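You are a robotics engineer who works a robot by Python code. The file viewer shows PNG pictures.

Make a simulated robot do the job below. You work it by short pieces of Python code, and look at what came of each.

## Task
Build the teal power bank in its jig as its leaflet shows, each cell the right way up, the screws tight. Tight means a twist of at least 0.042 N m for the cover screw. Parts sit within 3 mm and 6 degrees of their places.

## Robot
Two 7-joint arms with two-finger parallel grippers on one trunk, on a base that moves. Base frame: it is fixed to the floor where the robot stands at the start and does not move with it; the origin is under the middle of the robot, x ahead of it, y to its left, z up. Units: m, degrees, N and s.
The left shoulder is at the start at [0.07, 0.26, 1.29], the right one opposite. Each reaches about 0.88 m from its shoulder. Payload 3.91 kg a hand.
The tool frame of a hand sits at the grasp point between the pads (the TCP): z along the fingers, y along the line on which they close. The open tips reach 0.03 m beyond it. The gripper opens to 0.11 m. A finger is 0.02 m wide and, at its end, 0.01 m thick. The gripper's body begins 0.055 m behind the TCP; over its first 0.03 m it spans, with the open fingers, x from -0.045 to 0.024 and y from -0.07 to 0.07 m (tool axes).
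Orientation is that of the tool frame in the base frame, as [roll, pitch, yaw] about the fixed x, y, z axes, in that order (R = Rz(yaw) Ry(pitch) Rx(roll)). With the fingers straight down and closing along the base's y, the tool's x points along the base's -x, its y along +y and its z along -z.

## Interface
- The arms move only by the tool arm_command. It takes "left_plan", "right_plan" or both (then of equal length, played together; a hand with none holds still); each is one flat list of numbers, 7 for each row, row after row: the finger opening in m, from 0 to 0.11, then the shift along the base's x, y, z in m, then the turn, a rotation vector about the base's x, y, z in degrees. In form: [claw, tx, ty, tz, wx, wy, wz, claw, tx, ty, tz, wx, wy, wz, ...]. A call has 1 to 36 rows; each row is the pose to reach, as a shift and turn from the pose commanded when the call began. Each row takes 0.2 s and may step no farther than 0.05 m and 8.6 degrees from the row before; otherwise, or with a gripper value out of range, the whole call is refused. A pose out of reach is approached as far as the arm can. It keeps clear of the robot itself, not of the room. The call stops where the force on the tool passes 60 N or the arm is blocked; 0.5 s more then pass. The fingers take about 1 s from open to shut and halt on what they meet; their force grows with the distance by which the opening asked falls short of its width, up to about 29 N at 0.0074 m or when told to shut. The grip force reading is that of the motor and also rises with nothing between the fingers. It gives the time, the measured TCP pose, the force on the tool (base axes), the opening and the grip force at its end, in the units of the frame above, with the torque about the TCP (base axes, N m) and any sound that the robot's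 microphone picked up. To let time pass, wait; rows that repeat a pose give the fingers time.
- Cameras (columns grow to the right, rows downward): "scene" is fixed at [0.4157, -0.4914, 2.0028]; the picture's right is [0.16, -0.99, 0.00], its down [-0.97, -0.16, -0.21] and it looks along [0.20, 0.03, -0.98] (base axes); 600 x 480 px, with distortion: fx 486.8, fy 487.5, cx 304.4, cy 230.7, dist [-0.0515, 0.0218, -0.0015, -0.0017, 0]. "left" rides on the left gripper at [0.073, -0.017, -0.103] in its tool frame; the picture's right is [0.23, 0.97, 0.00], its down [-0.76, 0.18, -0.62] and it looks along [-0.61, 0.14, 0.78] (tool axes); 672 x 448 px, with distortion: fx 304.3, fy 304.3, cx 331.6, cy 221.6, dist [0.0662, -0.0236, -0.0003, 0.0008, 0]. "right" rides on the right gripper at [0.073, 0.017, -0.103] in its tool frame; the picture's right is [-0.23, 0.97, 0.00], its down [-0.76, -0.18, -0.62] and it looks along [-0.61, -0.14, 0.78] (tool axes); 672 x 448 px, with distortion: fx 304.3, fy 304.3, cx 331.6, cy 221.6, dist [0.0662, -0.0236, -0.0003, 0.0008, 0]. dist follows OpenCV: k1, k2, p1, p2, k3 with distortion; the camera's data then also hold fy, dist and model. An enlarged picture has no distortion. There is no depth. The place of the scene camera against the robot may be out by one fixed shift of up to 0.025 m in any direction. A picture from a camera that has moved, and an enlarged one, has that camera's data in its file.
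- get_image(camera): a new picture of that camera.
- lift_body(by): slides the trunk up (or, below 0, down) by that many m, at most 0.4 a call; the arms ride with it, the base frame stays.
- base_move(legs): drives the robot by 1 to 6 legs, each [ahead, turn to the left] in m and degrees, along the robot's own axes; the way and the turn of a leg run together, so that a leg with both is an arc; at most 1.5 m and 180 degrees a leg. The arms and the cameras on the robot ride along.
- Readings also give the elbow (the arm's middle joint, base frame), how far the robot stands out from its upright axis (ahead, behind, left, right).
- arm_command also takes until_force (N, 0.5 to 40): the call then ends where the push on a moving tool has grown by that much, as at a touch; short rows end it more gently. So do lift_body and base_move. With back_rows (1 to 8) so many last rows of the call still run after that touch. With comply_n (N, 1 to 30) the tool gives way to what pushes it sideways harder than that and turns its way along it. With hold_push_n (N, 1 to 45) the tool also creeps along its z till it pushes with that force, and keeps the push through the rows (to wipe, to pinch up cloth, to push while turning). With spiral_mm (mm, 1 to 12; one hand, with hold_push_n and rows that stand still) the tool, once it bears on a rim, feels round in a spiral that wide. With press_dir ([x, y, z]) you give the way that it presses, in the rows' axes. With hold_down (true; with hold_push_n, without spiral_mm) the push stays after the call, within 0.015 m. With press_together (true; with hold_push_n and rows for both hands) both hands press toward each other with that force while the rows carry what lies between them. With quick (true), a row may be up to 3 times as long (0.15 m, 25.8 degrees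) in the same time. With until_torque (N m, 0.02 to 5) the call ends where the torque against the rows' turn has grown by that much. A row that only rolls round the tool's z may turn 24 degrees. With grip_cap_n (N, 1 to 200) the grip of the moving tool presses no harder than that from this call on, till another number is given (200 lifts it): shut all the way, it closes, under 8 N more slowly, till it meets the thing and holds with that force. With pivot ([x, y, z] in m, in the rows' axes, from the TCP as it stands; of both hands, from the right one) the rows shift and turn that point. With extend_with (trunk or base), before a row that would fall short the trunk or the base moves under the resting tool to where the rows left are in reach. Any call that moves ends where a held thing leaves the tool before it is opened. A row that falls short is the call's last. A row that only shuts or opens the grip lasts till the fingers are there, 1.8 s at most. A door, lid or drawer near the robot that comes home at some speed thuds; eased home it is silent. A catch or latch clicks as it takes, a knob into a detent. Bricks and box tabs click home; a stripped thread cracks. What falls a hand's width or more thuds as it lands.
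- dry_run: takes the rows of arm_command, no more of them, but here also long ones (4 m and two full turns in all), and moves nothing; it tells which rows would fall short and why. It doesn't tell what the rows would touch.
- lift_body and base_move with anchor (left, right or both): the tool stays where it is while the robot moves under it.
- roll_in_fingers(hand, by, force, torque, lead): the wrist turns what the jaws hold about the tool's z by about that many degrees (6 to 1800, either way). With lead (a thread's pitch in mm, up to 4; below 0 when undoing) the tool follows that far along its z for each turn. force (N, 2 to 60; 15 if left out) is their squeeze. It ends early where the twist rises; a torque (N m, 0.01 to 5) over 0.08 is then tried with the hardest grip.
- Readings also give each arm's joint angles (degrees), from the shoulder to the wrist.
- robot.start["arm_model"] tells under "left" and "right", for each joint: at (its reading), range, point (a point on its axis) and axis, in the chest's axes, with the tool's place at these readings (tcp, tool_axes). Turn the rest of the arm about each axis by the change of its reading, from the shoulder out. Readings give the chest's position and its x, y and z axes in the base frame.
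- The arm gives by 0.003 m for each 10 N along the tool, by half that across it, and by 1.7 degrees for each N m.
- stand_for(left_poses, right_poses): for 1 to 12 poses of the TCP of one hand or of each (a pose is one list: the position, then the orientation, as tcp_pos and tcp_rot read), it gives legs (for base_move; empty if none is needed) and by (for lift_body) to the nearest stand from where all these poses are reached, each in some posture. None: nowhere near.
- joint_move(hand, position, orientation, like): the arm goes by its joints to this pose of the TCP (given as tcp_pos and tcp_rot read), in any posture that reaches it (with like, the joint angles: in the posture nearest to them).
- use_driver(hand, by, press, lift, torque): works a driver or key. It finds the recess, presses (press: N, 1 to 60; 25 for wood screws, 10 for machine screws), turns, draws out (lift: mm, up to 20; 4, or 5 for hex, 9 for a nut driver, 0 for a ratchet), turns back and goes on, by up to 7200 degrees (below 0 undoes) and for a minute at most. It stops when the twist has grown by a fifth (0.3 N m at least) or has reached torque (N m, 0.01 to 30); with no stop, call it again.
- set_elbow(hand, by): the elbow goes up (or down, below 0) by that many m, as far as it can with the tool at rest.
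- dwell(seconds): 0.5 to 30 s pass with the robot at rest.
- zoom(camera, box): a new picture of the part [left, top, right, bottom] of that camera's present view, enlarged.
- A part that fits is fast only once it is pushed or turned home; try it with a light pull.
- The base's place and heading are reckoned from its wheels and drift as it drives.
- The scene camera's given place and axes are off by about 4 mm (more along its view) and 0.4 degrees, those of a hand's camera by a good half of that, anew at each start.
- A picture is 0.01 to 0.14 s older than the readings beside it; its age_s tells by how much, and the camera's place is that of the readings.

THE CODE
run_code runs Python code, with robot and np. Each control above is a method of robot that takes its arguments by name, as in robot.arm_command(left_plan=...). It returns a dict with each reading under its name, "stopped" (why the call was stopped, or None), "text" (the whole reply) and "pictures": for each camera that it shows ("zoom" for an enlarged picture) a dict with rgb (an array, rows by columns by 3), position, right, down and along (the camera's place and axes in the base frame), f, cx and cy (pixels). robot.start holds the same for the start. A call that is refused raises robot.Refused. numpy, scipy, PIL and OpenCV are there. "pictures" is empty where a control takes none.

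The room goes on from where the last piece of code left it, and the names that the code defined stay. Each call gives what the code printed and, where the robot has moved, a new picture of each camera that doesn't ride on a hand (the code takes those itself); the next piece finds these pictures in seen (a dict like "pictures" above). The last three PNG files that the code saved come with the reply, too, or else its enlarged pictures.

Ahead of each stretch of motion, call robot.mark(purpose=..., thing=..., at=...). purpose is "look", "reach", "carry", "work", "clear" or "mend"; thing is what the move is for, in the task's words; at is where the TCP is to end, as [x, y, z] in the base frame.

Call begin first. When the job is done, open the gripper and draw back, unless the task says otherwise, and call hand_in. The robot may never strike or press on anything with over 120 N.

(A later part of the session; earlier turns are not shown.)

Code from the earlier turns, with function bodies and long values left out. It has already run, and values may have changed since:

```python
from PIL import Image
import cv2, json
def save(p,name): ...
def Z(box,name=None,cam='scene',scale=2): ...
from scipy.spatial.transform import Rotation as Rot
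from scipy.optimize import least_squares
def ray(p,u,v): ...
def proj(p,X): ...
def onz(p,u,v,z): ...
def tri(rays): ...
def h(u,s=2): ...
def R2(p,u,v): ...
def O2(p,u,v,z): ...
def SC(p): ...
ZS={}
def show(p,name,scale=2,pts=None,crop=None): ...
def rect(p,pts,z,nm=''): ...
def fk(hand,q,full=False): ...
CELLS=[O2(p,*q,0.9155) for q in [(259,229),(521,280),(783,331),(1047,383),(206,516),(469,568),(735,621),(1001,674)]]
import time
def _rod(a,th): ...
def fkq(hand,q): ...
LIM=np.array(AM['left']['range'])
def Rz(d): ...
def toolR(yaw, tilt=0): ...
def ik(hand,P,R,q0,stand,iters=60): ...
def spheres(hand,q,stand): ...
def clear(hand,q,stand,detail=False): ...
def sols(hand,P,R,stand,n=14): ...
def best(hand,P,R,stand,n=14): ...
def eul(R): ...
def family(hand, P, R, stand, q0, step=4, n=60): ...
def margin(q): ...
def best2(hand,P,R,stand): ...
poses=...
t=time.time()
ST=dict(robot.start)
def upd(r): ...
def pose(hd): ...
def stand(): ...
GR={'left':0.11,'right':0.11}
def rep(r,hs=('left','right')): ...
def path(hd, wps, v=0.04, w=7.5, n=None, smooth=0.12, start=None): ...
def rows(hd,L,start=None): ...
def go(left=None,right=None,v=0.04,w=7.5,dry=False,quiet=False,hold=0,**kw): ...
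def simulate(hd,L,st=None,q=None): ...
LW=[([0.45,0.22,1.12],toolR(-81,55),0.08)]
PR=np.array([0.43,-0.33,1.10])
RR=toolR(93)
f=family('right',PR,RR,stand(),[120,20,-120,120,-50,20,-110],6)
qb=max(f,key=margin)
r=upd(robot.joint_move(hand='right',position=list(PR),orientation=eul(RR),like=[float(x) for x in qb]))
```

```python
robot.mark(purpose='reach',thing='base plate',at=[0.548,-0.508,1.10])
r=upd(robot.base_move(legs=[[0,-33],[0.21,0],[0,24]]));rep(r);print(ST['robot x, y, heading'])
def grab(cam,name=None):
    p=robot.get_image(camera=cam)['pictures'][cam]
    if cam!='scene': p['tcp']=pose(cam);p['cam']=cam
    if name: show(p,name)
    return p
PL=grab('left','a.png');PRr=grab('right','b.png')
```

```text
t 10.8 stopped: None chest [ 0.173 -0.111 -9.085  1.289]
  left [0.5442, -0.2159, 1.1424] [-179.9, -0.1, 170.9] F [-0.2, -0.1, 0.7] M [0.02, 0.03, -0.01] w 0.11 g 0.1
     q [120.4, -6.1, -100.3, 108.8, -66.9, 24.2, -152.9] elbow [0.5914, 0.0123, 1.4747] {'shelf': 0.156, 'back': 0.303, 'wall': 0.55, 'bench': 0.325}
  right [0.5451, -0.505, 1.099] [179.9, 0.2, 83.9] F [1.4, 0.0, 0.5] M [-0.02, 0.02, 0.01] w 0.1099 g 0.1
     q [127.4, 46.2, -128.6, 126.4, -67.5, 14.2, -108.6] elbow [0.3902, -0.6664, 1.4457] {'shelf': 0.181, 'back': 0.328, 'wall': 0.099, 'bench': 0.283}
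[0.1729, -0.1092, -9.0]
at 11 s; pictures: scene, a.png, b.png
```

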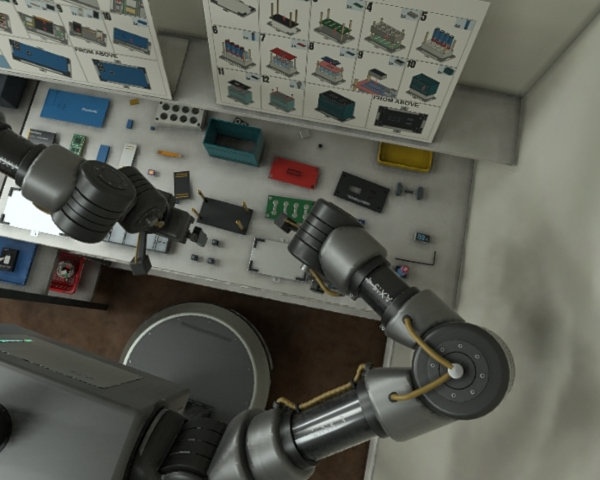

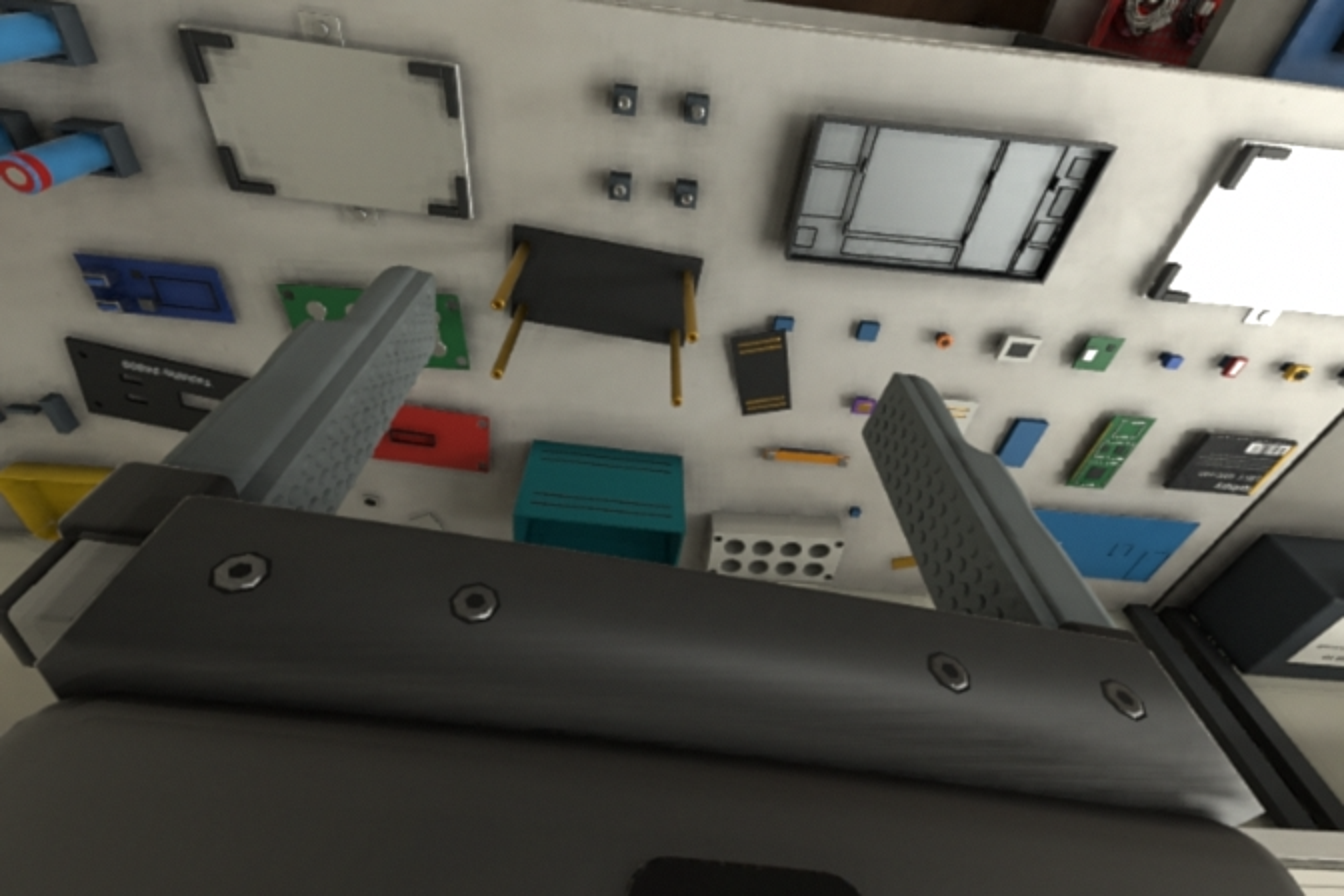

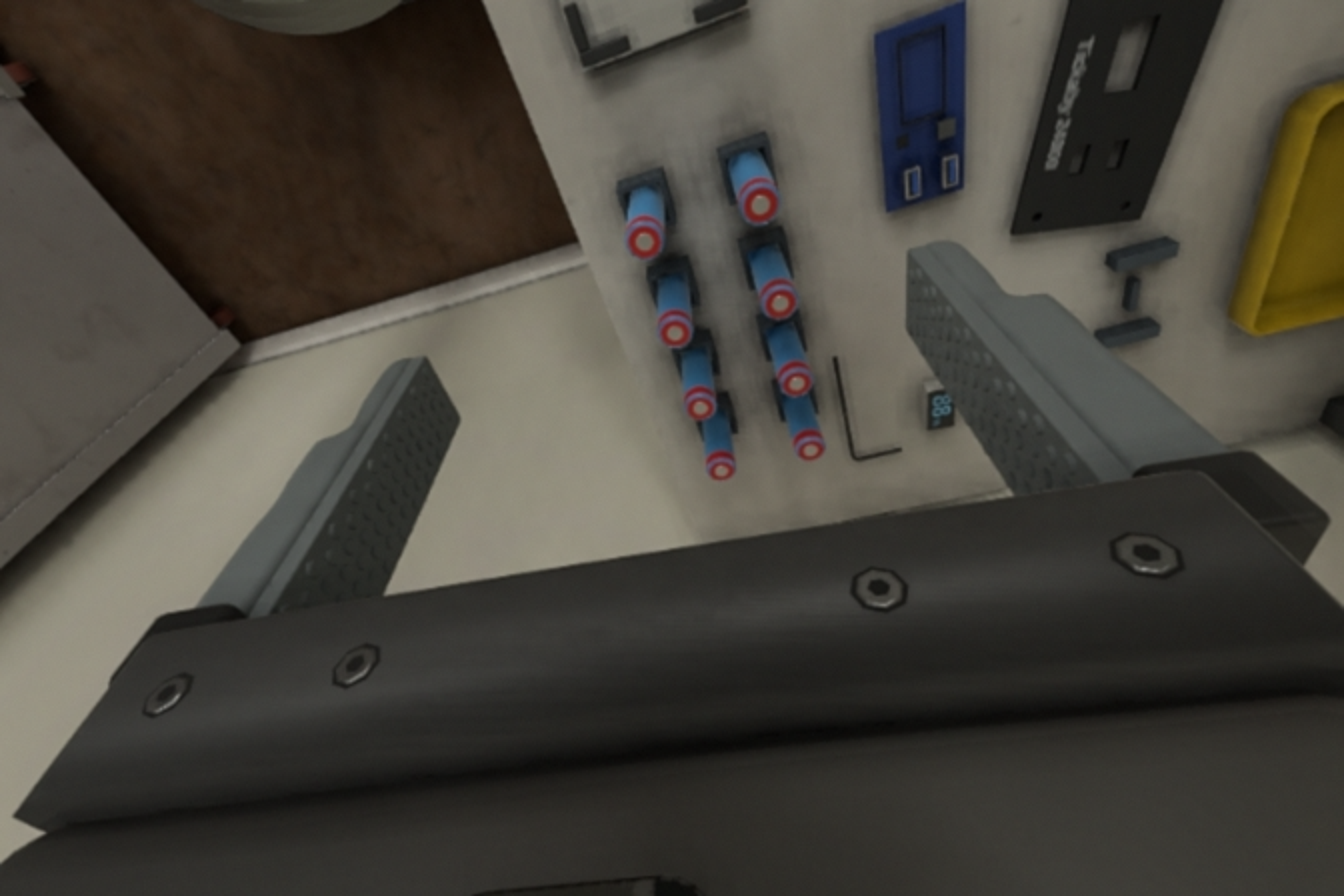

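```python
from scipy.ndimage import map_coordinates, gaussian_filter
CAL={'left':np.zeros(6),'right':np.zeros(6),'scene':np.zeros(6)}
def cor(p,c=None):
    c=CAL[p['cam']] if c is None else c
    Rc=np.array([p['right'],p['down'],p['along']],float).T
    U,_,Vt=np.linalg.svd(Rc);Rc=U@Vt
    q=dict(p);q['position']=np.array(p['position'])+Rc@c[:3];Rn=Rc@Rot.from_rotvec(c[3:]).as_matrix()
    q['right'],q['down'],q['along']=Rn.T;return q
for k in ZS: ZS[k]['cam']='scene'
RAW={'left':PL,'right':PRr}
def shot(cam,X,zoomf=6.0,raw=None):
    raw=raw or RAW[cam];H,W=raw['rgb'].shape[:2]
    q=cor(raw);X=np.array(X,float)
    if (X-q['position'])@q['along']<0.02: return None
    d=X-q['position']
    if np.hypot(d@q['right'],d@q['down'])/(d@q['along'])>1.35: return None
    u,v=proj(q,X)[0]
    if not(0<u<W and 0<v<H): return None
    w,hh=W/zoomf,H/zoomf;l=min(max(u-w/2,0),W-w);t=min(max(v-hh/2,0),H-hh)
    p=robot.zoom(camera=cam,box=[int(round(x)) for x in (l,t,l+w,t+hh)])['pictures']['zoom'];p['cam']=cam
    if cam=='scene': p=SC(p)
    else: p['tcp']=pose(cam)
    return p
def grads(p,s=1.0):
    key='_g%.1f'%s
    if key not in p:
        im=p['rgb'].astype(np.float32)
        p[key]=(np.stack([gaussian_filter(im[...,c],s,order=(0,1)) for c in range(3)],-1),np.stack([gaussian_filter(im[...,c],s,order=(1,0)) for c in range(3)],-1))
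    return p[key]
def gnorm(p,U,N,s=1.0):
    gx,gy=grads(p,s);sh=U.shape[:-1];co=[U[...,1].ravel(),U[...,0].ravel()];N=np.broadcast_to(N,U.shape).reshape(-1,2)
    g=np.stack([map_coordinates(gx[...,c],co,order=1,cval=0)*N[:,0]+map_coordinates(gy[...,c],co,order=1,cval=0)*N[:,1] for c in range(3)],-1)
    return g.reshape(sh+(3,))
def edgefind(p,U,N,rng_=4,pol=None):
    ts=np.arange(-rng_,rng_+.01,0.25);g=gnorm(p,U[:,None]+ts[None,:,None]*N[:,None],N[:,None])
    m=np.linalg.norm(g,axis=-1) if pol is None else g@(np.array(pol,float)/np.linalg.norm(pol))
    i=np.argmax(m,1);d=np.zeros(len(U));ok=(i>1)&(i<len(ts)-2)
    for k in np.where(ok)[0]:
        lo,hi=max(i[k]-4,0),min(i[k]+5,len(ts));w=np.maximum(m[k,lo:hi]-0.7*m[k,i[k]],0);d[k]=(w@ts[lo:hi])/max(w.sum(),1e-9)
    return d,m[np.arange(len(U)),i]*ok
def circ(C,r,n=48,R=None):
    a=np.linspace(0,2*np.pi,n,endpoint=False);L=np.stack([np.cos(a),np.sin(a),0*a],1)*r
    return np.array(C)+(L if R is None else L@R.T)
def fitcirc(p,C,r,search=30,pol=None,R=None,rng_=3):
    q=cor(p);U=proj(q,circ(C,r,48,R));c=proj(q,C)[0];T=np.roll(U,-1,0)-np.roll(U,1,0);N=np.stack([T[:,1],-T[:,0]],1);N/=np.linalg.norm(N,axis=1)[:,None]
    if np.sum(N*(U-c))<0: N=-N
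    off=np.zeros(2)
    if search>0:
        g=np.arange(-search,search+.1,1.5);G=np.stack(np.meshgrid(g,g),-1).reshape(-1,2)
        gg=gnorm(p,U[None,::2]+G[:,None],N[None,::2],1.5)
        m=np.linalg.norm(gg,axis=-1) if pol is None else np.maximum(gg@(np.array(pol,float)/np.linalg.norm(pol)),0)
        off=G[np.argmax(np.sqrt(m).sum(1))].copy()
    s=1.0
    for it in range(3):
        V=c+off+(U-c)*s;d,m=edgefind(p,V,N,rng_,pol);ok=m>max(0.8,0.25*np.median(m))
        if ok.sum()<16: return None
        A=np.c_[N,np.sum(N*(U-c),1)][ok];w=np.ones(ok.sum())
        for _ in range(5):
            x=np.linalg.lstsq(A*w[:,None],d[ok]*w,rcond=None)[0];res=d[ok]-A@x;w=1/np.sqrt(1+(res/0.4)**2)
        off+=x[:2];s+=x[2]
    return dict(uv=c+off,off=off,s=s,rms=float(np.median(abs(res))),n=int(ok.sum()),V=c+off+(U-c)*s,mag=float(np.median(m)))
def loc(c,yaw,a,b,z): return np.array([c[0],c[1],z])+Rz(yaw)@[a,b,0]
F={}
for i,(a,b) in enumerate([(1,1),(1,-1),(-1,-1),(-1,1)]):
    F['post%d'%i]=[loc((0.6488,-0.2497),-6.2,a*.022,b*.053,.94),0.0035,'base',None]
    F['rh%d'%i]=[loc((0.7809,-0.3993),-5.95,a*.022,b*.053,.86),0.0042,'red',(1,-1,-1)]
    F['gh%d'%i]=[loc((0.6874,-0.4062),0.95,a*.022,b*.053,.86),0.0042,'green',(-1,1.6,-0.6)]
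    F['ch%d'%i]=[loc((0.7587,-0.5701),-12.65,a*.022,b*.053,.862),0.0025,'cover',(1,1,1)]
k=0
for a in (1,-1):
    for b in (1.5,.5,-.5,-1.5):
        F['pad%d'%k]=[loc((0.6874,-0.4061),0.98,a*.0125,b*.025,.86),0.006,'green',(-1,-.3,-.8)]
        F['hole%d'%k]=[loc((0.8816,-0.0939),0.75,a*.0125,b*.025,.88),0.0098,'holder',(1,1,1)]
        F['cell%d'%k]=[CELLS[k].copy(),0.0040,'cells',(0,-1,-1)];k+=1
for k,q in enumerate([(519,340),(714,378),(464,560),(662,599)]): F['scr%d'%k]=[O2(ZS['scr'],*q,0.868),0.0035,'scr',(-1,-1,-1)]
F['bolt0']=[O2(ZS['jig'],648,258,.854),0.004,'jig',None];F['bolt1']=[O2(ZS['jig'],551,718,.854),0.004,'jig',None]
OBS=[]
def tile(p,f,nm,sz=150):
    u,v=f['uv'];rad=max(np.ptp(f['V'][:,0]),np.ptp(f['V'][:,1]))*0.8+4;s=sz/(2*rad)
    M=np.array([[s,0,sz/2-s*u],[0,s,sz/2-s*v]]);a=cv2.warpAffine(p['rgb'],M,(sz,sz),flags=cv2.INTER_CUBIC)
    for x,y in f['V'][::2]: cv2.circle(a,(int(round((s*(x-u)+sz/2)*8)),int(round((s*(y-v)+sz/2)*8))),7,(255,0,255),-1,cv2.LINE_AA,3)
    cv2.putText(a,'%s %.2f %.2f'%(nm,f['s'],f['rms']),(1,12),0,0.42,(255,255,0),1);return a
def sheet(T,name,cols=8):
    if not T: return
    T=T+[np.zeros_like(T[0])]*(-len(T)%cols);Image.fromarray(np.vstack([np.hstack(T[i:i+cols]) for i in range(0,len(T),cols)])).save(name)
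T=[]
for nm,(X,r,z,pol) in F.items():
    f=fitcirc(ZS[z],X,r,3,pol,rng_=2)
    if f: T.append(tile(ZS[z],f,nm));OBS.append(dict(nm=nm,p={k:v for k,v in ZS[z].items() if k!='rgb' and k[0]!='_'},uv=f['uv'],stop='S',s=f['s'],rms=f['rms']))
sheet(T,'a.png')
```

```text
at 11 s; pictures: a.png
```

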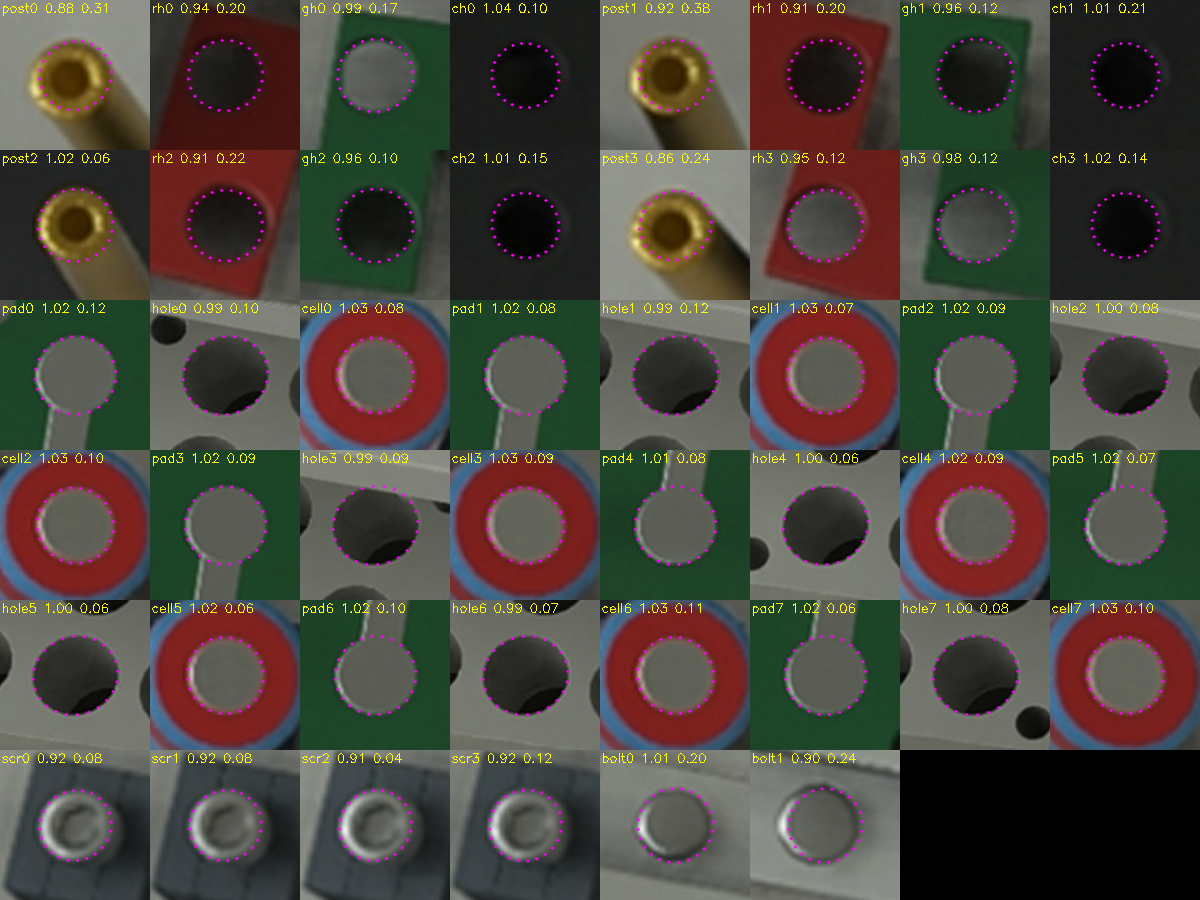

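```python
def slim(p): return {k:v for k,v in p.items() if k!='rgb' and k[0]!='_'}
OBS=[o for o in OBS if not o['nm'].startswith('post')]
for i in range(4):
    nm='post%d'%i;F[nm][1]=0.0018;F[nm][3]=(1,1,.3)
    f=fitcirc(ZS['base'],F[nm][0],0.0018,3,F[nm][3],rng_=2);print(f['s'],f['rms'])
    OBS.append(dict(nm=nm,p=slim(ZS['base']),uv=f['uv'],stop='S',s=f['s'],rms=f['rms']))
NSTOP=[0];LAST={}
def survey(cam,names,search=40,name='a.png',zf=6.0,add=True):
    NSTOP[0]+=1;stop=NSTOP[0];RAW[cam]=grab(cam);RAW[cam]['cam']=cam;pics=[];T=[];out=[]
    for nm in names:
        X,r,_,pol=F[nm];p=None
        for pp in pics:
            U=proj(cor(pp),circ(X,r,12));m=search*0.6+6
            if (U>m).all() and (U[:,0]<672-m).all() and (U[:,1]<448-m).all(): p=pp
        if p is None:
            p=shot(cam,X,zf)
            if p is None: continue
            pics.append(p)
        f=fitcirc(p,X,r,search,pol)
        if f is None: continue
        good=f['rms']<0.45 and abs(f['s']-1)<0.15 and f['n']>=34
        T.append(tile(p,f,nm+('' if good else ' X')));LAST[nm]=(p,f)
        if good: out.append(dict(nm=nm,p=slim(p),uv=f['uv'],stop=stop,s=f['s'],rms=f['rms'],off=f['off']))
    sheet(T,name)
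    print(cam,'stop',stop,' '.join('%s(%.0f,%.0f)'%(o['nm'],*o['off']) for o in out))
    if add: OBS.extend(out)
    return out
o1=survey('left',list(F),45,'a.png');o2=survey('right',list(F),45,'b.png')
```

```text
1.1084822692811767 0.19396033481709973
1.1152418016992616 0.17059743995834947
1.1111394342448755 0.1902908947586444
1.094765926083605 0.2401603502934166
left stop 1 post0(9,11) rh0(9,3) post1(5,9) ch1(32,-8) post2(6,8) ch2(36,-7) post3(10,10) rh3(12,3) gh3(17,4) hole0(8,7) cell0(24,2) hole1(8,6) hole2(8,6) hole3(8,5) hole4(9,7) hole5(9,6) hole6(9,6) pad7(14,5) hole7(9,5) scr0(15,11) scr1(15,10) scr2(16,12) scr3(18,12) bolt0(19,7) bolt1(24,7)
right stop 2 ch1(-13,-38) ch2(-14,-38) cell0(-24,-28) cell1(-20,-22) cell2(-17,-17) cell3(-14,-15) cell4(-27,-25) cell5(-22,-19) cell6(-18,-16) cell7(-15,-14)
at 11 s; pictures: a.png, b.png
```

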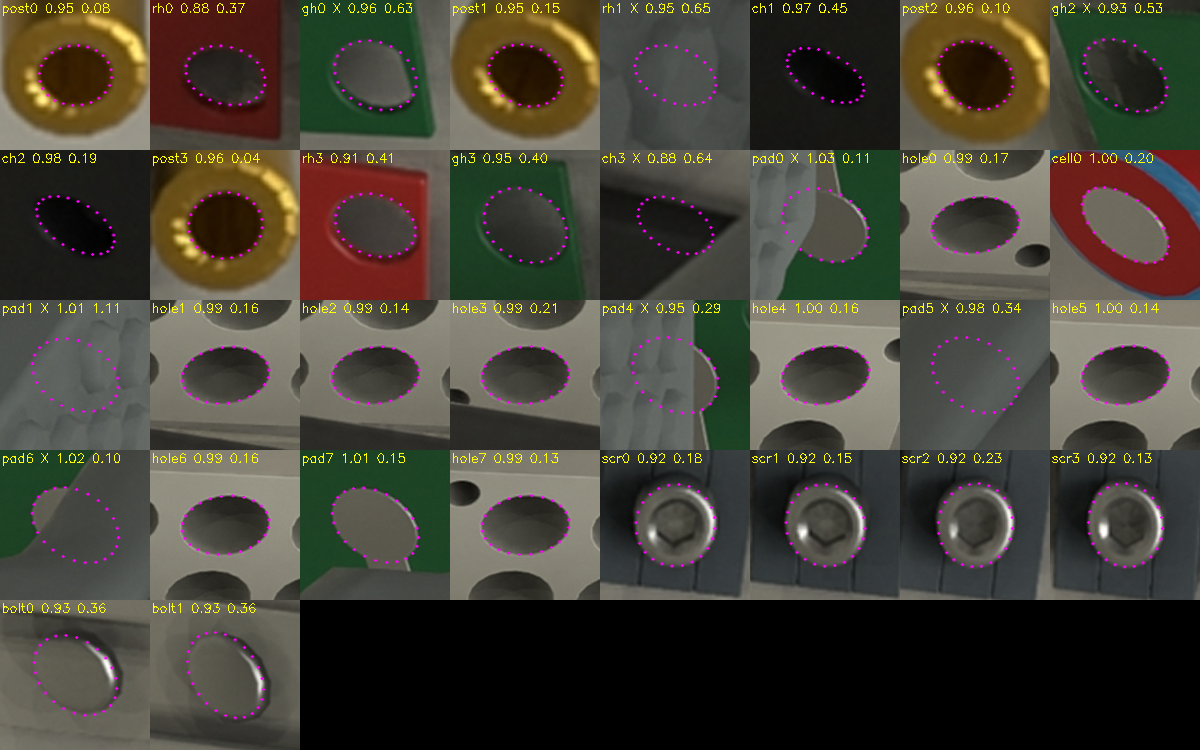

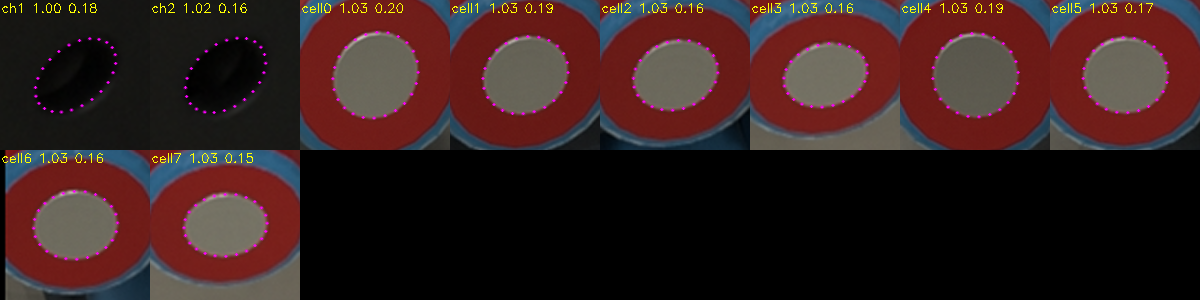

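```python
def grp(nm): return nm.rstrip('0123456789')
SIG=dict(cell=0.5,pad=0.5,hole=0.5,post=0.5,gh=3,rh=3,ch=1.5,scr=2.5,bolt=2.5)
DIST=[]
for g in ('post','rh','gh','ch'):
    DIST+=[(g+'0',g+'1',.106),(g+'3',g+'2',.106),(g+'0',g+'3',.044),(g+'1',g+'2',.044),(g+'0',g+'2',np.hypot(.106,.044))]
for g in ('pad','hole'):
    DIST+=[(g+'0',g+'3',.075),(g+'4',g+'7',.075),(g+'0',g+'4',.025),(g+'3',g+'7',.025)]
EXTRA=[]
def ba(verbose=True,sp=0.0003,sr=0.07):
    names=sorted({o['nm'] for o in OBS});stops=sorted({o['stop'] for o in OBS if o['stop']!='S'},key=str)
    ni={n:i for i,n in enumerate(names)};si={s:i for i,s in enumerate(stops)};cams=['left','right','scene']
    x0=np.r_[np.concatenate([CAL[c] for c in cams]),np.concatenate([F[n][0] for n in names]),np.zeros(6*len(stops))]
    Rc=[]
    for o in OBS:
        M=np.array([o['p']['right'],o['p']['down'],o['p']['along']],float).T;U,_,Vt=np.linalg.svd(M);Rc.append(U@Vt)
    Rc=np.array(Rc);Pc=np.array([o['p']['position'] for o in OBS]);f=np.array([o['p']['f'] for o in OBS]);cc=np.array([[o['p']['cx'],o['p']['cy']] for o in OBS]);uv=np.array([o['uv'] for o in OBS])
    ci=np.array([cams.index(o['p']['cam']) for o in OBS]);pi=np.array([ni[o['nm']] for o in OBS]);sti=np.array([si.get(o['stop'],len(stops)) for o in OBS])
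    sg=np.array([SIG.get(grp(o['nm']),1)*(0.5 if o['p']['cam']=='scene' else 1) for o in OBS]);X0=np.array([F[n][0] for n in names])
    G={}
    for n in names: G.setdefault(grp(n),[]).append(ni[n])
    def res(x,raw=False):
        C=x[:18].reshape(3,6);X=x[18:18+3*len(names)].reshape(-1,3);Sx=x[18+3*len(names):].reshape(-1,6);S2=np.vstack([Sx,np.zeros(6)])
        c=C[ci]+S2[sti];d=np.einsum('nji,nj->ni',Rc,X[pi]-Pc)-c[:,:3];d=Rot.from_rotvec(-c[:,3:]).apply(d)
        e=d[:,:2]/d[:,2:]*f[:,None]+cc-uv
        if raw: return e
        e=e/sg[:,None];e=e/(1+(e/3)**2)**.25
        r=[e.ravel(),(C[:2,:3]/.0025).ravel(),(C[:2,3:]/np.radians(.25)).ravel(),C[2,:3]/.02,C[2,3:]/np.radians(1),(Sx[:,:3]/sp).ravel(),(Sx[:,3:]/np.radians(sr)).ravel(),((X-X0)/.05).ravel()]
        for g,ii in G.items(): r.append((X[ii,2]-X[ii,2].mean())/.0001)
        r.append([(np.linalg.norm(X[ni[a]]-X[ni[b]])-dd)/.0001 for a,b,dd in DIST if a in ni and b in ni])
        for fn in EXTRA: r.append(np.atleast_1d(fn(C,lambda n:X[ni[n]])))
        return np.concatenate(r)
    s=least_squares(res,x0,x_scale=1e-3,method='lm');x=s.x
    cov=np.linalg.inv(s.jac.T@s.jac);sd=np.sqrt(np.diag(cov))
    for i,c in enumerate(cams): CAL[c]=x[6*i:6*i+6].copy()
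    for n in names: F[n][0]=x[18+3*ni[n]:21+3*ni[n]].copy()
    e=res(x,True)
    if verbose:
        print('cost',round(s.cost,1),'n',len(OBS))
        for i,c in enumerate(cams): print(c,'mm',(CAL[c][:3]*1e3).round(2),'deg',np.degrees(CAL[c][3:]).round(3),'sd',(sd[6*i:6*i+3]*1e3).round(2),np.degrees(sd[6*i+3:6*i+6]).round(2))
        for g,ii in G.items():
            Xg=np.array([F[names[i]][0] for i in ii]);m=[k for k,o in enumerate(OBS) if grp(o['nm'])==g]
            print('%-6s'%g,Xg.mean(0),'sd',(sd[18+3*ii[0]:21+3*ii[0]]*1e3).round(2),'rms px %.2f'%np.sqrt((e[m]**2).mean()))
        Sx=x[18+3*len(names):].reshape(-1,6)
        for st_ in stops[-6:]: print(' stop',st_,(Sx[si[st_],:3]*1e3).round(2),np.degrees(Sx[si[st_],3:]).round(3))
    return e
e=ba()
```

```text
cost 5.3 n 81
left mm [ 1.47 -0.15 -1.55] deg [ 0.239 -0.068 -0.189] sd [1.76 1.79 1.76] [0.14 0.14 0.16]
right mm [1.94 0.23 1.66] deg [-0.049 -0.154  0.054] sd [1.77 1.79 1.75] [0.13 0.16 0.16]
scene mm [2.54 4.74 5.  ] deg [ 0.19  -0.339  0.061] sd [2.81 3.03 2.03] [0.15 0.14 0.17]
bolt   [ 0.5624 -0.3983  0.8543] sd [1.94 1.88 2.  ] rms px 0.70
cell   [ 0.5525 -0.6076  0.9173] sd [1.92 1.82 1.79] rms px 0.07
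ch     [ 0.7577 -0.5655  0.8581] sd [1.98 2.03 1.89] rms px 0.21
gh     [ 0.6854 -0.4021  0.8609] sd [1.96 1.92 2.42] rms px 0.18
hole   [ 0.8801 -0.0902  0.8798] sd [2.07 2.13 2.07] rms px 0.04
pad    [ 0.6852 -0.4021  0.8623] sd [1.87 1.9  1.81] rms px 0.07
post   [ 0.6461 -0.2472  0.9442] sd [1.86 1.83 1.79] rms px 0.09
rh     [ 0.7784 -0.3954  0.8611] sd [1.99 2.03 2.26] rms px 0.54
scr    [ 0.5559 -0.2174  0.8694] sd [1.97 1.85 2.25] rms px 0.18
 stop 1 [ 0.02 -0.   -0.02] [ 0.019 -0.005 -0.015]
 stop 2 [0.03 0.   0.02] [-0.004 -0.012  0.004]
at 11 s; pictures: none, as the robot has not moved
```

```python
def frame(g):
    X=np.array([F[g+str(i)][0] for i in (range(4) if g in('post','rh','gh','ch') else (0,3,7,4))])
    d=(X[0]-X[1])+(X[3]-X[2]);return X.mean(0),float(np.degrees(np.arctan2(-d[0],d[1])))
c,yw=frame('post');print(c,yw)
LW=[([0.66,0.06,1.12],toolR(-90,55),0.078)]
RW=[([c[0]-0.01,c[1]-0.02,1.06],None,0.09),([c[0],c[1],1.0],toolR(90+yw),0.086)]
go(left=LW,right=RW,dry=True);simulate('left',path('left',LW));simulate('right',path('right',RW))
robot.mark(purpose='reach',thing='base plate',at=[c[0],c[1],1.0])
r=go(left=LW,right=RW)
PL=grab('left','a.png');PRr=grab('right','b.png')
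```

```text
[ 0.6461 -0.2472  0.9442] -6.19965976248753
17 rows: every row is in reach
sim left [  91.   71.  -94.  122.  -36.   23. -109.] err 0.0000 min margin 17 min clear 0.084 {'shelf': 0.084, 'back': 0.231, 'wall': 0.911, 'bench': 0.267}
sim right [ 106.    4. -121.  101.  -58.   11.  -88.] err 0.0000 min margin 17 min clear 0.088 {'shelf': 0.088, 'back': 0.234, 'wall': 0.333, 'bench': 0.183}
t 15.1 stopped: None chest [ 0.173 -0.11  -9.085  1.29 ]
  left [0.6612, 0.0602, 1.1191] [-179.9, -55.0, -90.1] F [0.7, -0.1, 0.4] M [0.03, -0.03, 0.01] w 0.0778 g 0.0
     q [90.4, 70.8, -93.6, 121.8, -36.7, 23.0, -109.7] elbow [0.4882, 0.4563, 1.29] {'shelf': 0.083, 'back': 0.23, 'wall': 0.912, 'bench': 0.266}
  right [0.6472, -0.2466, 1.0007] [179.8, 0.3, 83.8] F [0.5, 0.6, -0.5] M [0.0, 0.03, 0.03] w 0.0862 g 0.1
     q [106.1, 4.1, -120.8, 100.5, -58.5, 10.5, -87.9] elbow [0.5642, -0.4341, 1.3817] {'shelf': 0.087, 'back': 0.233, 'wall': 0.336, 'bench': 0.183}
  > left joints allow a turn about the tool's z of: [60.0, -280.0]
  > right joints allow a turn about the tool's z of: [260.0, -90.0]
at 15 s; pictures: scene, a.png, b.png
```

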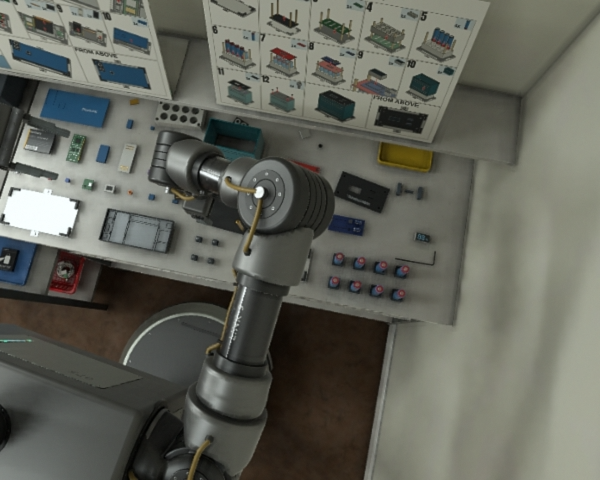

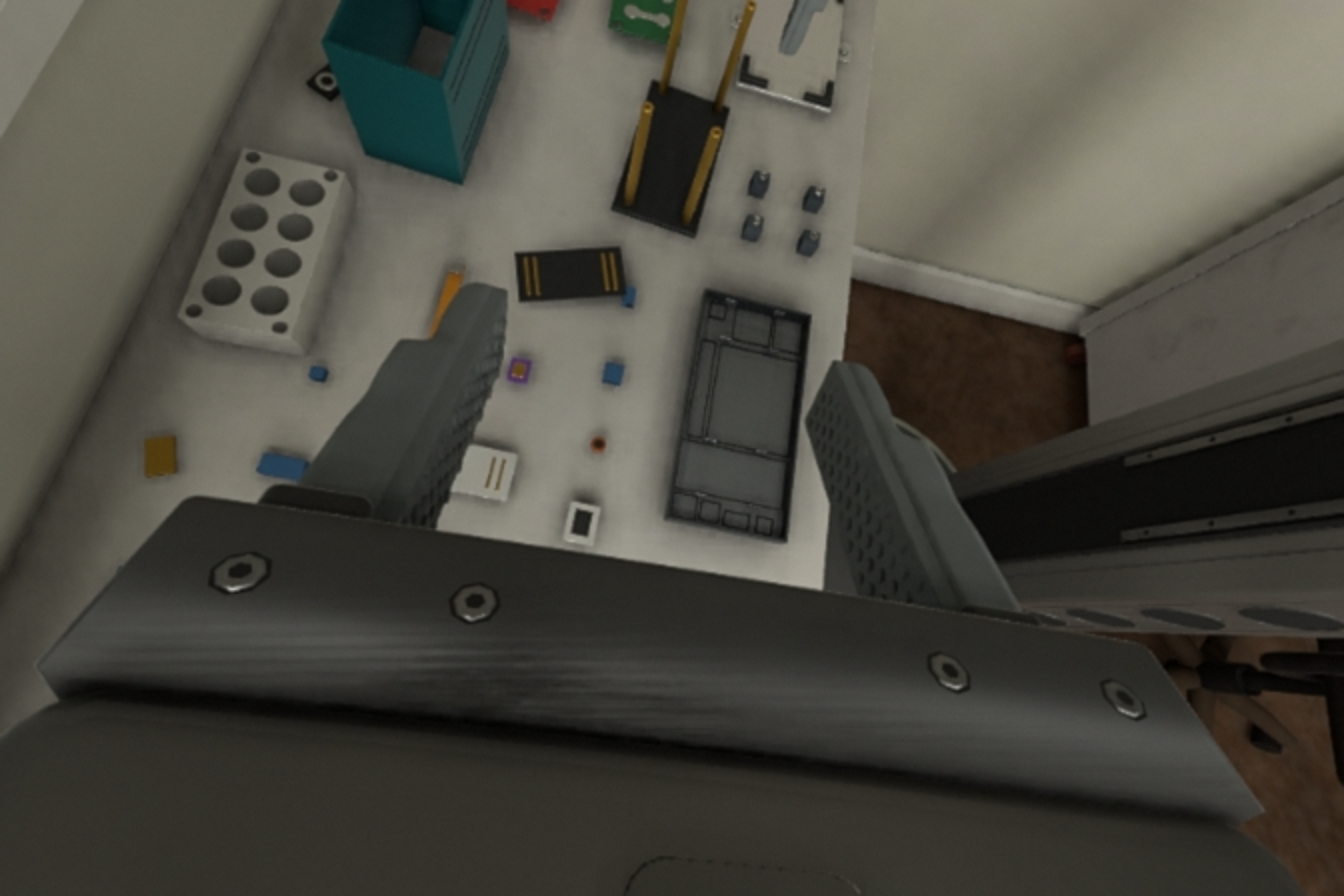

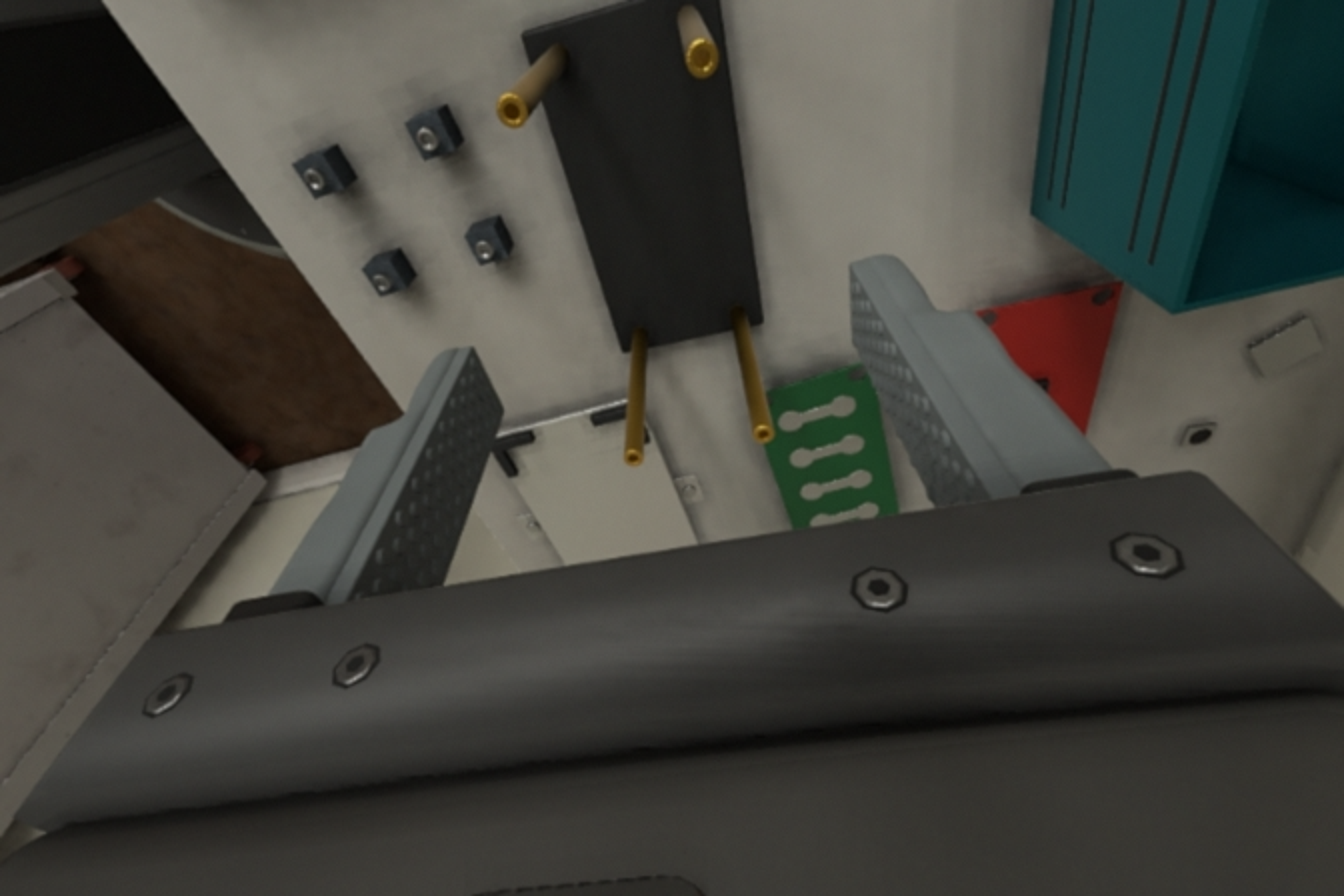

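```python
use=[n for n in F if grp(n) in('post','pad','hole','cell','scr','bolt')]
o1=survey('left',use,25,'a.png');o2=survey('right',use,30,'b.png')
e=ba()
```

```text
left stop 3 post0(15,21) post3(14,20) pad0(13,19) hole0(26,17) hole1(25,18) hole2(24,18) hole3(24,19) pad4(12,18) hole4(25,17) hole5(24,17) hole6(23,18) hole7(23,18) scr0(13,15) scr1(12,16) scr2(12,15) scr3(11,15)
right stop 4 post1(16,17) post2(16,16) post3(26,25) pad0(8,11) pad1(7,10) pad2(7,9) pad3(6,9) pad4(8,10) pad5(7,10) pad6(7,9) scr0(12,17) scr1(10,15)
cost 16.3 n 109
left mm [ 0.87 -2.92 -2.63] deg [ 0.249 -0.118 -0.016] sd [0.88 0.64 1.5 ] [0.07 0.07 0.09]
right mm [-2.32 -0.19  3.53] deg [-0.093 -0.111  0.232] sd [0.95 0.72 1.45] [0.09 0.09 0.09]
scene mm [3.42 8.46 5.81] deg [ 0.188 -0.378  0.25 ] sd [1.9  1.67 1.73] [0.08 0.09 0.08]
bolt   [ 0.559  -0.3987  0.8536] sd [0.95 0.94 1.74] rms px 0.71
cell   [ 0.5484 -0.6079  0.9164] sd [0.94 0.86 1.48] rms px 0.15
ch     [ 0.7536 -0.5665  0.8573] sd [0.96 0.97 1.54] rms px 0.38
gh     [ 0.6819 -0.4029  0.8603] sd [1.   0.93 2.18] rms px 0.21
hole   [ 0.8774 -0.0919  0.8794] sd [0.78 0.94 1.5 ] rms px 0.04
pad    [ 0.6817 -0.403   0.8615] sd [0.83 0.87 1.48] rms px 0.08
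post   [ 0.6432 -0.2482  0.9435] sd [0.75 0.85 1.44] rms px 0.12
rh     [ 0.7748 -0.3966  0.8605] sd [1.06 0.97 1.94] rms px 0.58
scr    [ 0.553  -0.218   0.8691] sd [0.79 0.86 1.49] rms px 0.35
 stop 1 [ 0.12  0.04 -0.14] [ 0.    -0.022 -0.012]
 stop 2 [0.32 0.33 0.31] [-0.07  -0.027  0.024]
 stop 3 [-0.11 -0.09  0.1 ] [0.019 0.013 0.01 ]
 stop 4 [-0.35 -0.33 -0.26] [ 0.062  0.019 -0.005]
at 15 s; pictures: a.png, b.png
```

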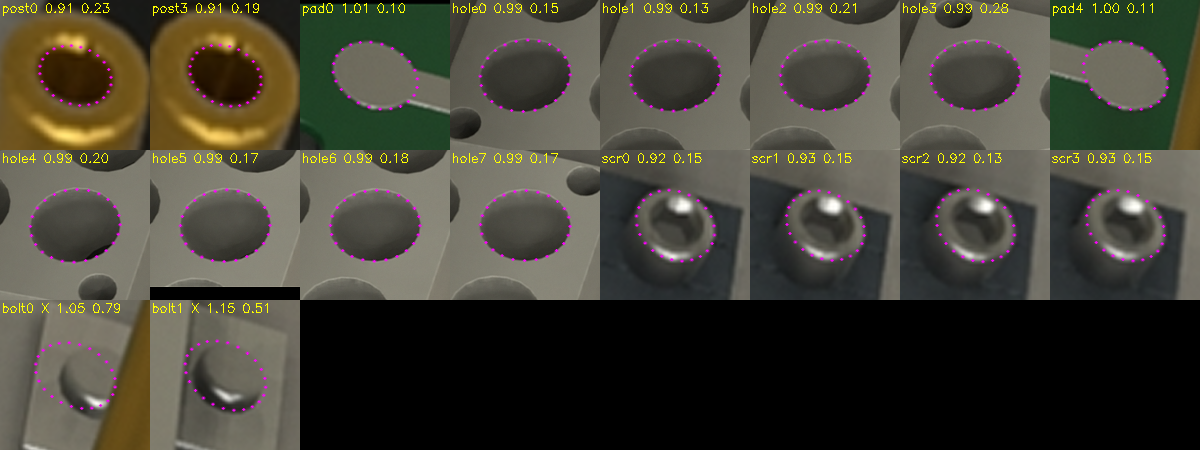

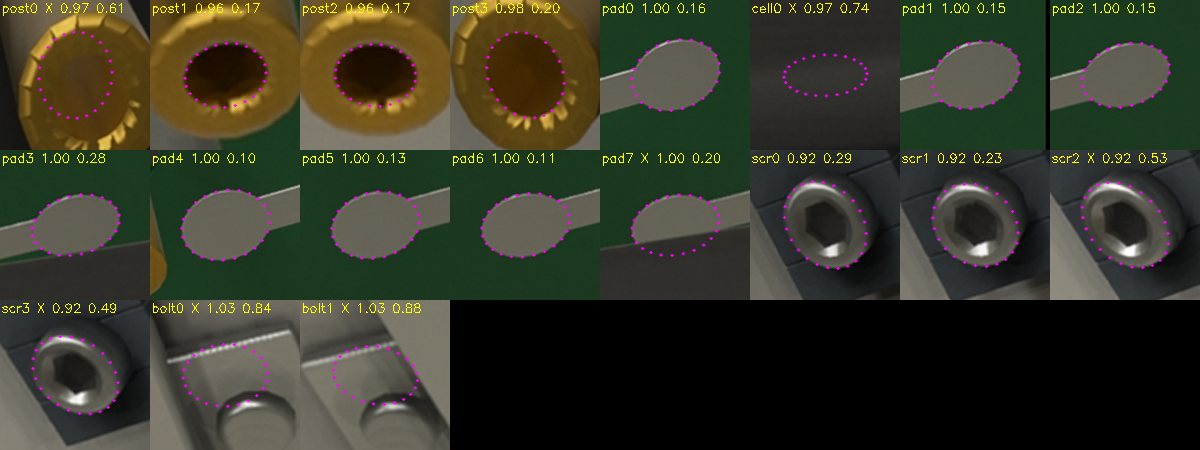

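```python
c,yw=frame('post');print(c,yw)
G=loc(c,yw,0,0.005,0.886)
robot.mark(purpose='reach',thing='base plate',at=[G[0],G[1],0.881])
r=go(right=[([G[0],G[1],0.97],toolR(90+yw),0.082),(G,None,0.08)],v=0.03)
PRr=grab('right','a.png');RAW['right']=PRr
p=shot('left',[G[0],G[1],0.86],4);show(p,'b.png')
```

```text
[ 0.6432 -0.2482  0.9435] -6.377205741158585
t 16.8 stopped: None chest [ 0.173 -0.11  -9.085  1.29 ]
  right [0.6429, -0.2434, 0.8854] [-179.7, -0.1, 83.8] F [0.2, -0.2, 0.6] M [0.01, -0.01, 0.01] w 0.08 g 0.0
     q [92.7, 1.2, -126.5, 91.5, -53.5, 2.1, -92.8] elbow [0.579, -0.4221, 1.29] {'shelf': 0.096, 'back': 0.236, 'wall': 0.352, 'bench': 0.068}
  > right joints allow a turn about the tool's z of: [270.0, -90.0]
at 17 s; pictures: scene, a.png, b.png
```

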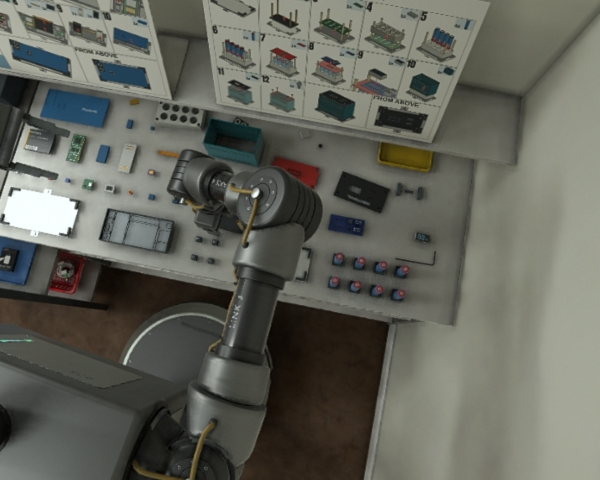

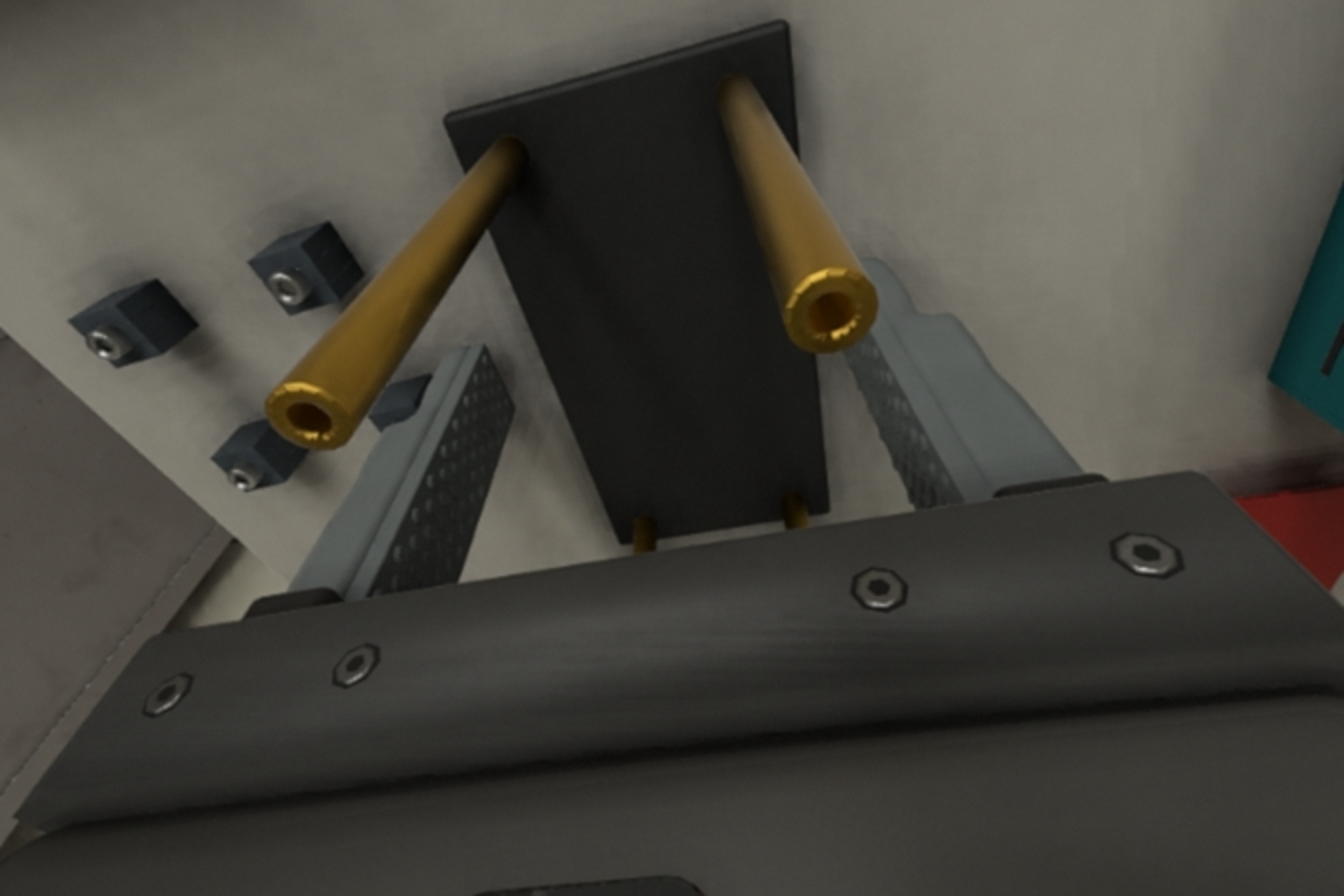

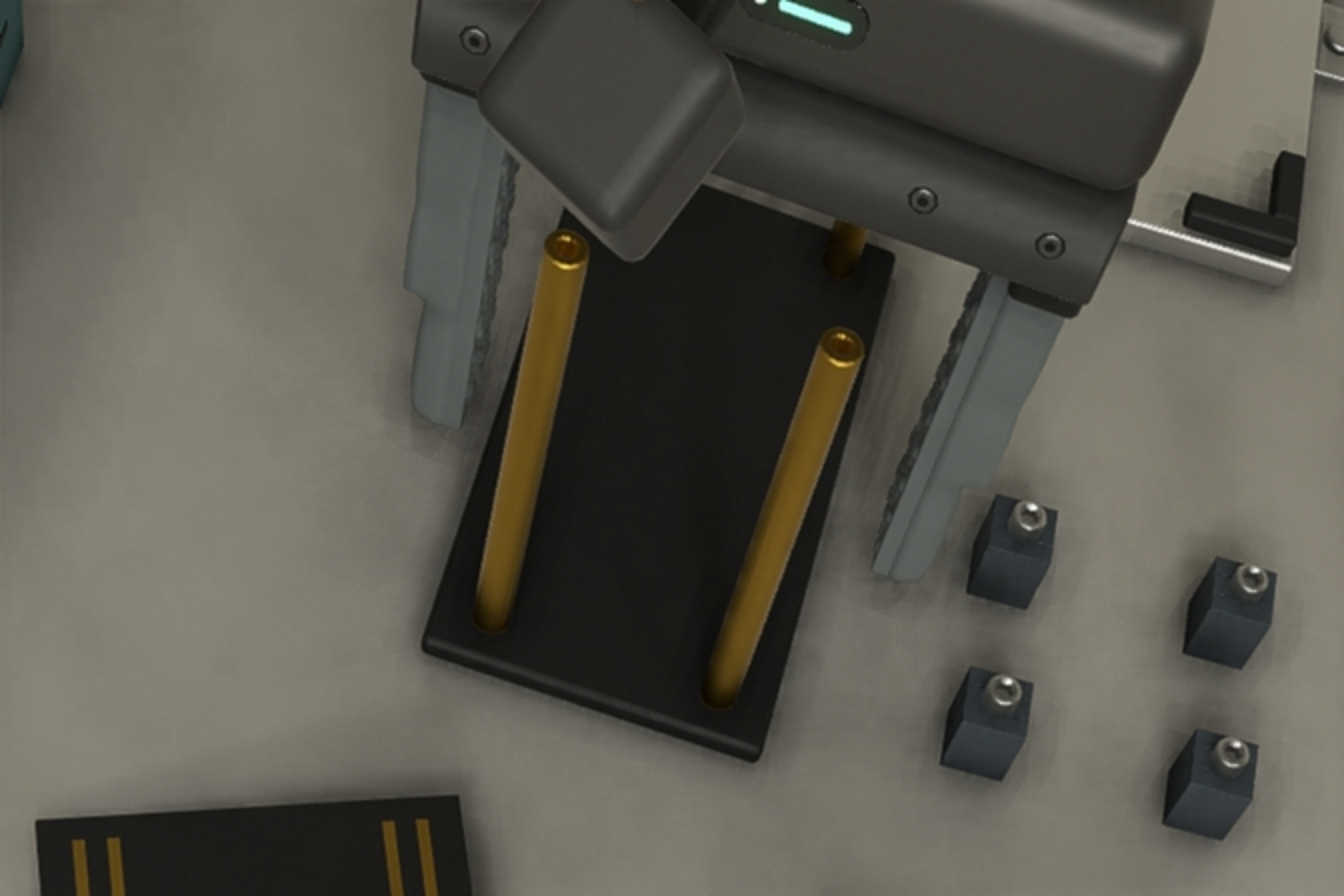

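```python
for i in range(4): F['post%d'%i][1]=0.00172
o2=survey('right',['post0','post3'],60,'b.png',zf=4)
e=ba()
c,yw=frame('post');print(c,yw)
G=loc(c,yw,0,0.005,0.876)
r=go(right=[(G,toolR(90+yw),0.08)],v=0.002,until_force=2.5)
```

```text
right stop 5 post3(-33,28)
cost 23.6 n 110
left mm [ 0.91 -2.47 -2.82] deg [ 0.294 -0.064 -0.085] sd [0.88 0.62 1.5 ] [0.07 0.07 0.09]
right mm [-1.94 -1.    3.34] deg [-0.188 -0.083  0.123] sd [0.94 0.68 1.45] [0.08 0.09 0.08]
scene mm [4.06 6.6  5.8 ] deg [ 0.11  -0.427  0.168] sd [1.89 1.58 1.73] [0.07 0.09 0.08]
bolt   [ 0.5591 -0.3985  0.8541] sd [0.95 0.93 1.74] rms px 0.69
cell   [ 0.5489 -0.6077  0.9168] sd [0.93 0.85 1.48] rms px 0.17
ch     [ 0.7538 -0.5659  0.8576] sd [0.96 0.94 1.54] rms px 0.34
gh     [ 0.6819 -0.4025  0.8607] sd [1.   0.91 2.18] rms px 0.23
hole   [ 0.8769 -0.0913  0.8796] sd [0.77 0.92 1.5 ] rms px 0.03
pad    [ 0.6817 -0.4025  0.862 ] sd [0.83 0.86 1.47] rms px 0.09
post   [ 0.6432 -0.2478  0.9438] sd [0.74 0.83 1.44] rms px 0.12
rh     [ 0.7748 -0.396   0.8608] sd [1.06 0.95 1.94] rms px 0.59
scr    [ 0.5528 -0.2178  0.8696] sd [0.79 0.85 1.48] rms px 0.39
 stop 1 [ 0.12  0.06 -0.16] [ 0.012 -0.019 -0.008]
 stop 2 [0.26 0.47 0.23] [-0.08  -0.022  0.035]
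 stop 3 [-0.1  -0.09  0.12] [0.011 0.014 0.001]
 stop 4 [-0.78  0.03 -0.44] [ 0.04  -0.017 -0.041]
 stop 5 [ 0.49 -0.51  0.26] [0.025 0.032 0.015]
[ 0.6432 -0.2478  0.9438] -6.28797189153584
t 18.6 stopped: stopped in row 6 (right hand): the force on the tool changed by as much as was asked; the commanded pose now lies on the row's line, as far along as the tool got chest [ 0.173 -0.11  -9.085  1.29 ]
  right [0.6437, -0.2424, 0.8796] [-179.8, 0.0, 83.8] F [0.2, 0.1, 1.1] M [-0.04, -0.03, 0.01] w 0.08 g 0.1
     q [92.0, 1.0, -126.8, 90.8, -53.2, 1.8, -93.2] elbow [0.5769, -0.4228, 1.2864] {'shelf': 0.095, 'back': 0.236, 'wall': 0.353, 'bench': 0.063}
  > right joints allow a turn about the tool's z of: [270.0, -90.0]
  > stopped in row 6 (right hand): the force on the tool changed by as much as was asked; the commanded pose now lies on the row's line, as far along as the tool got
at 19 s; pictures: scene, b.png
```

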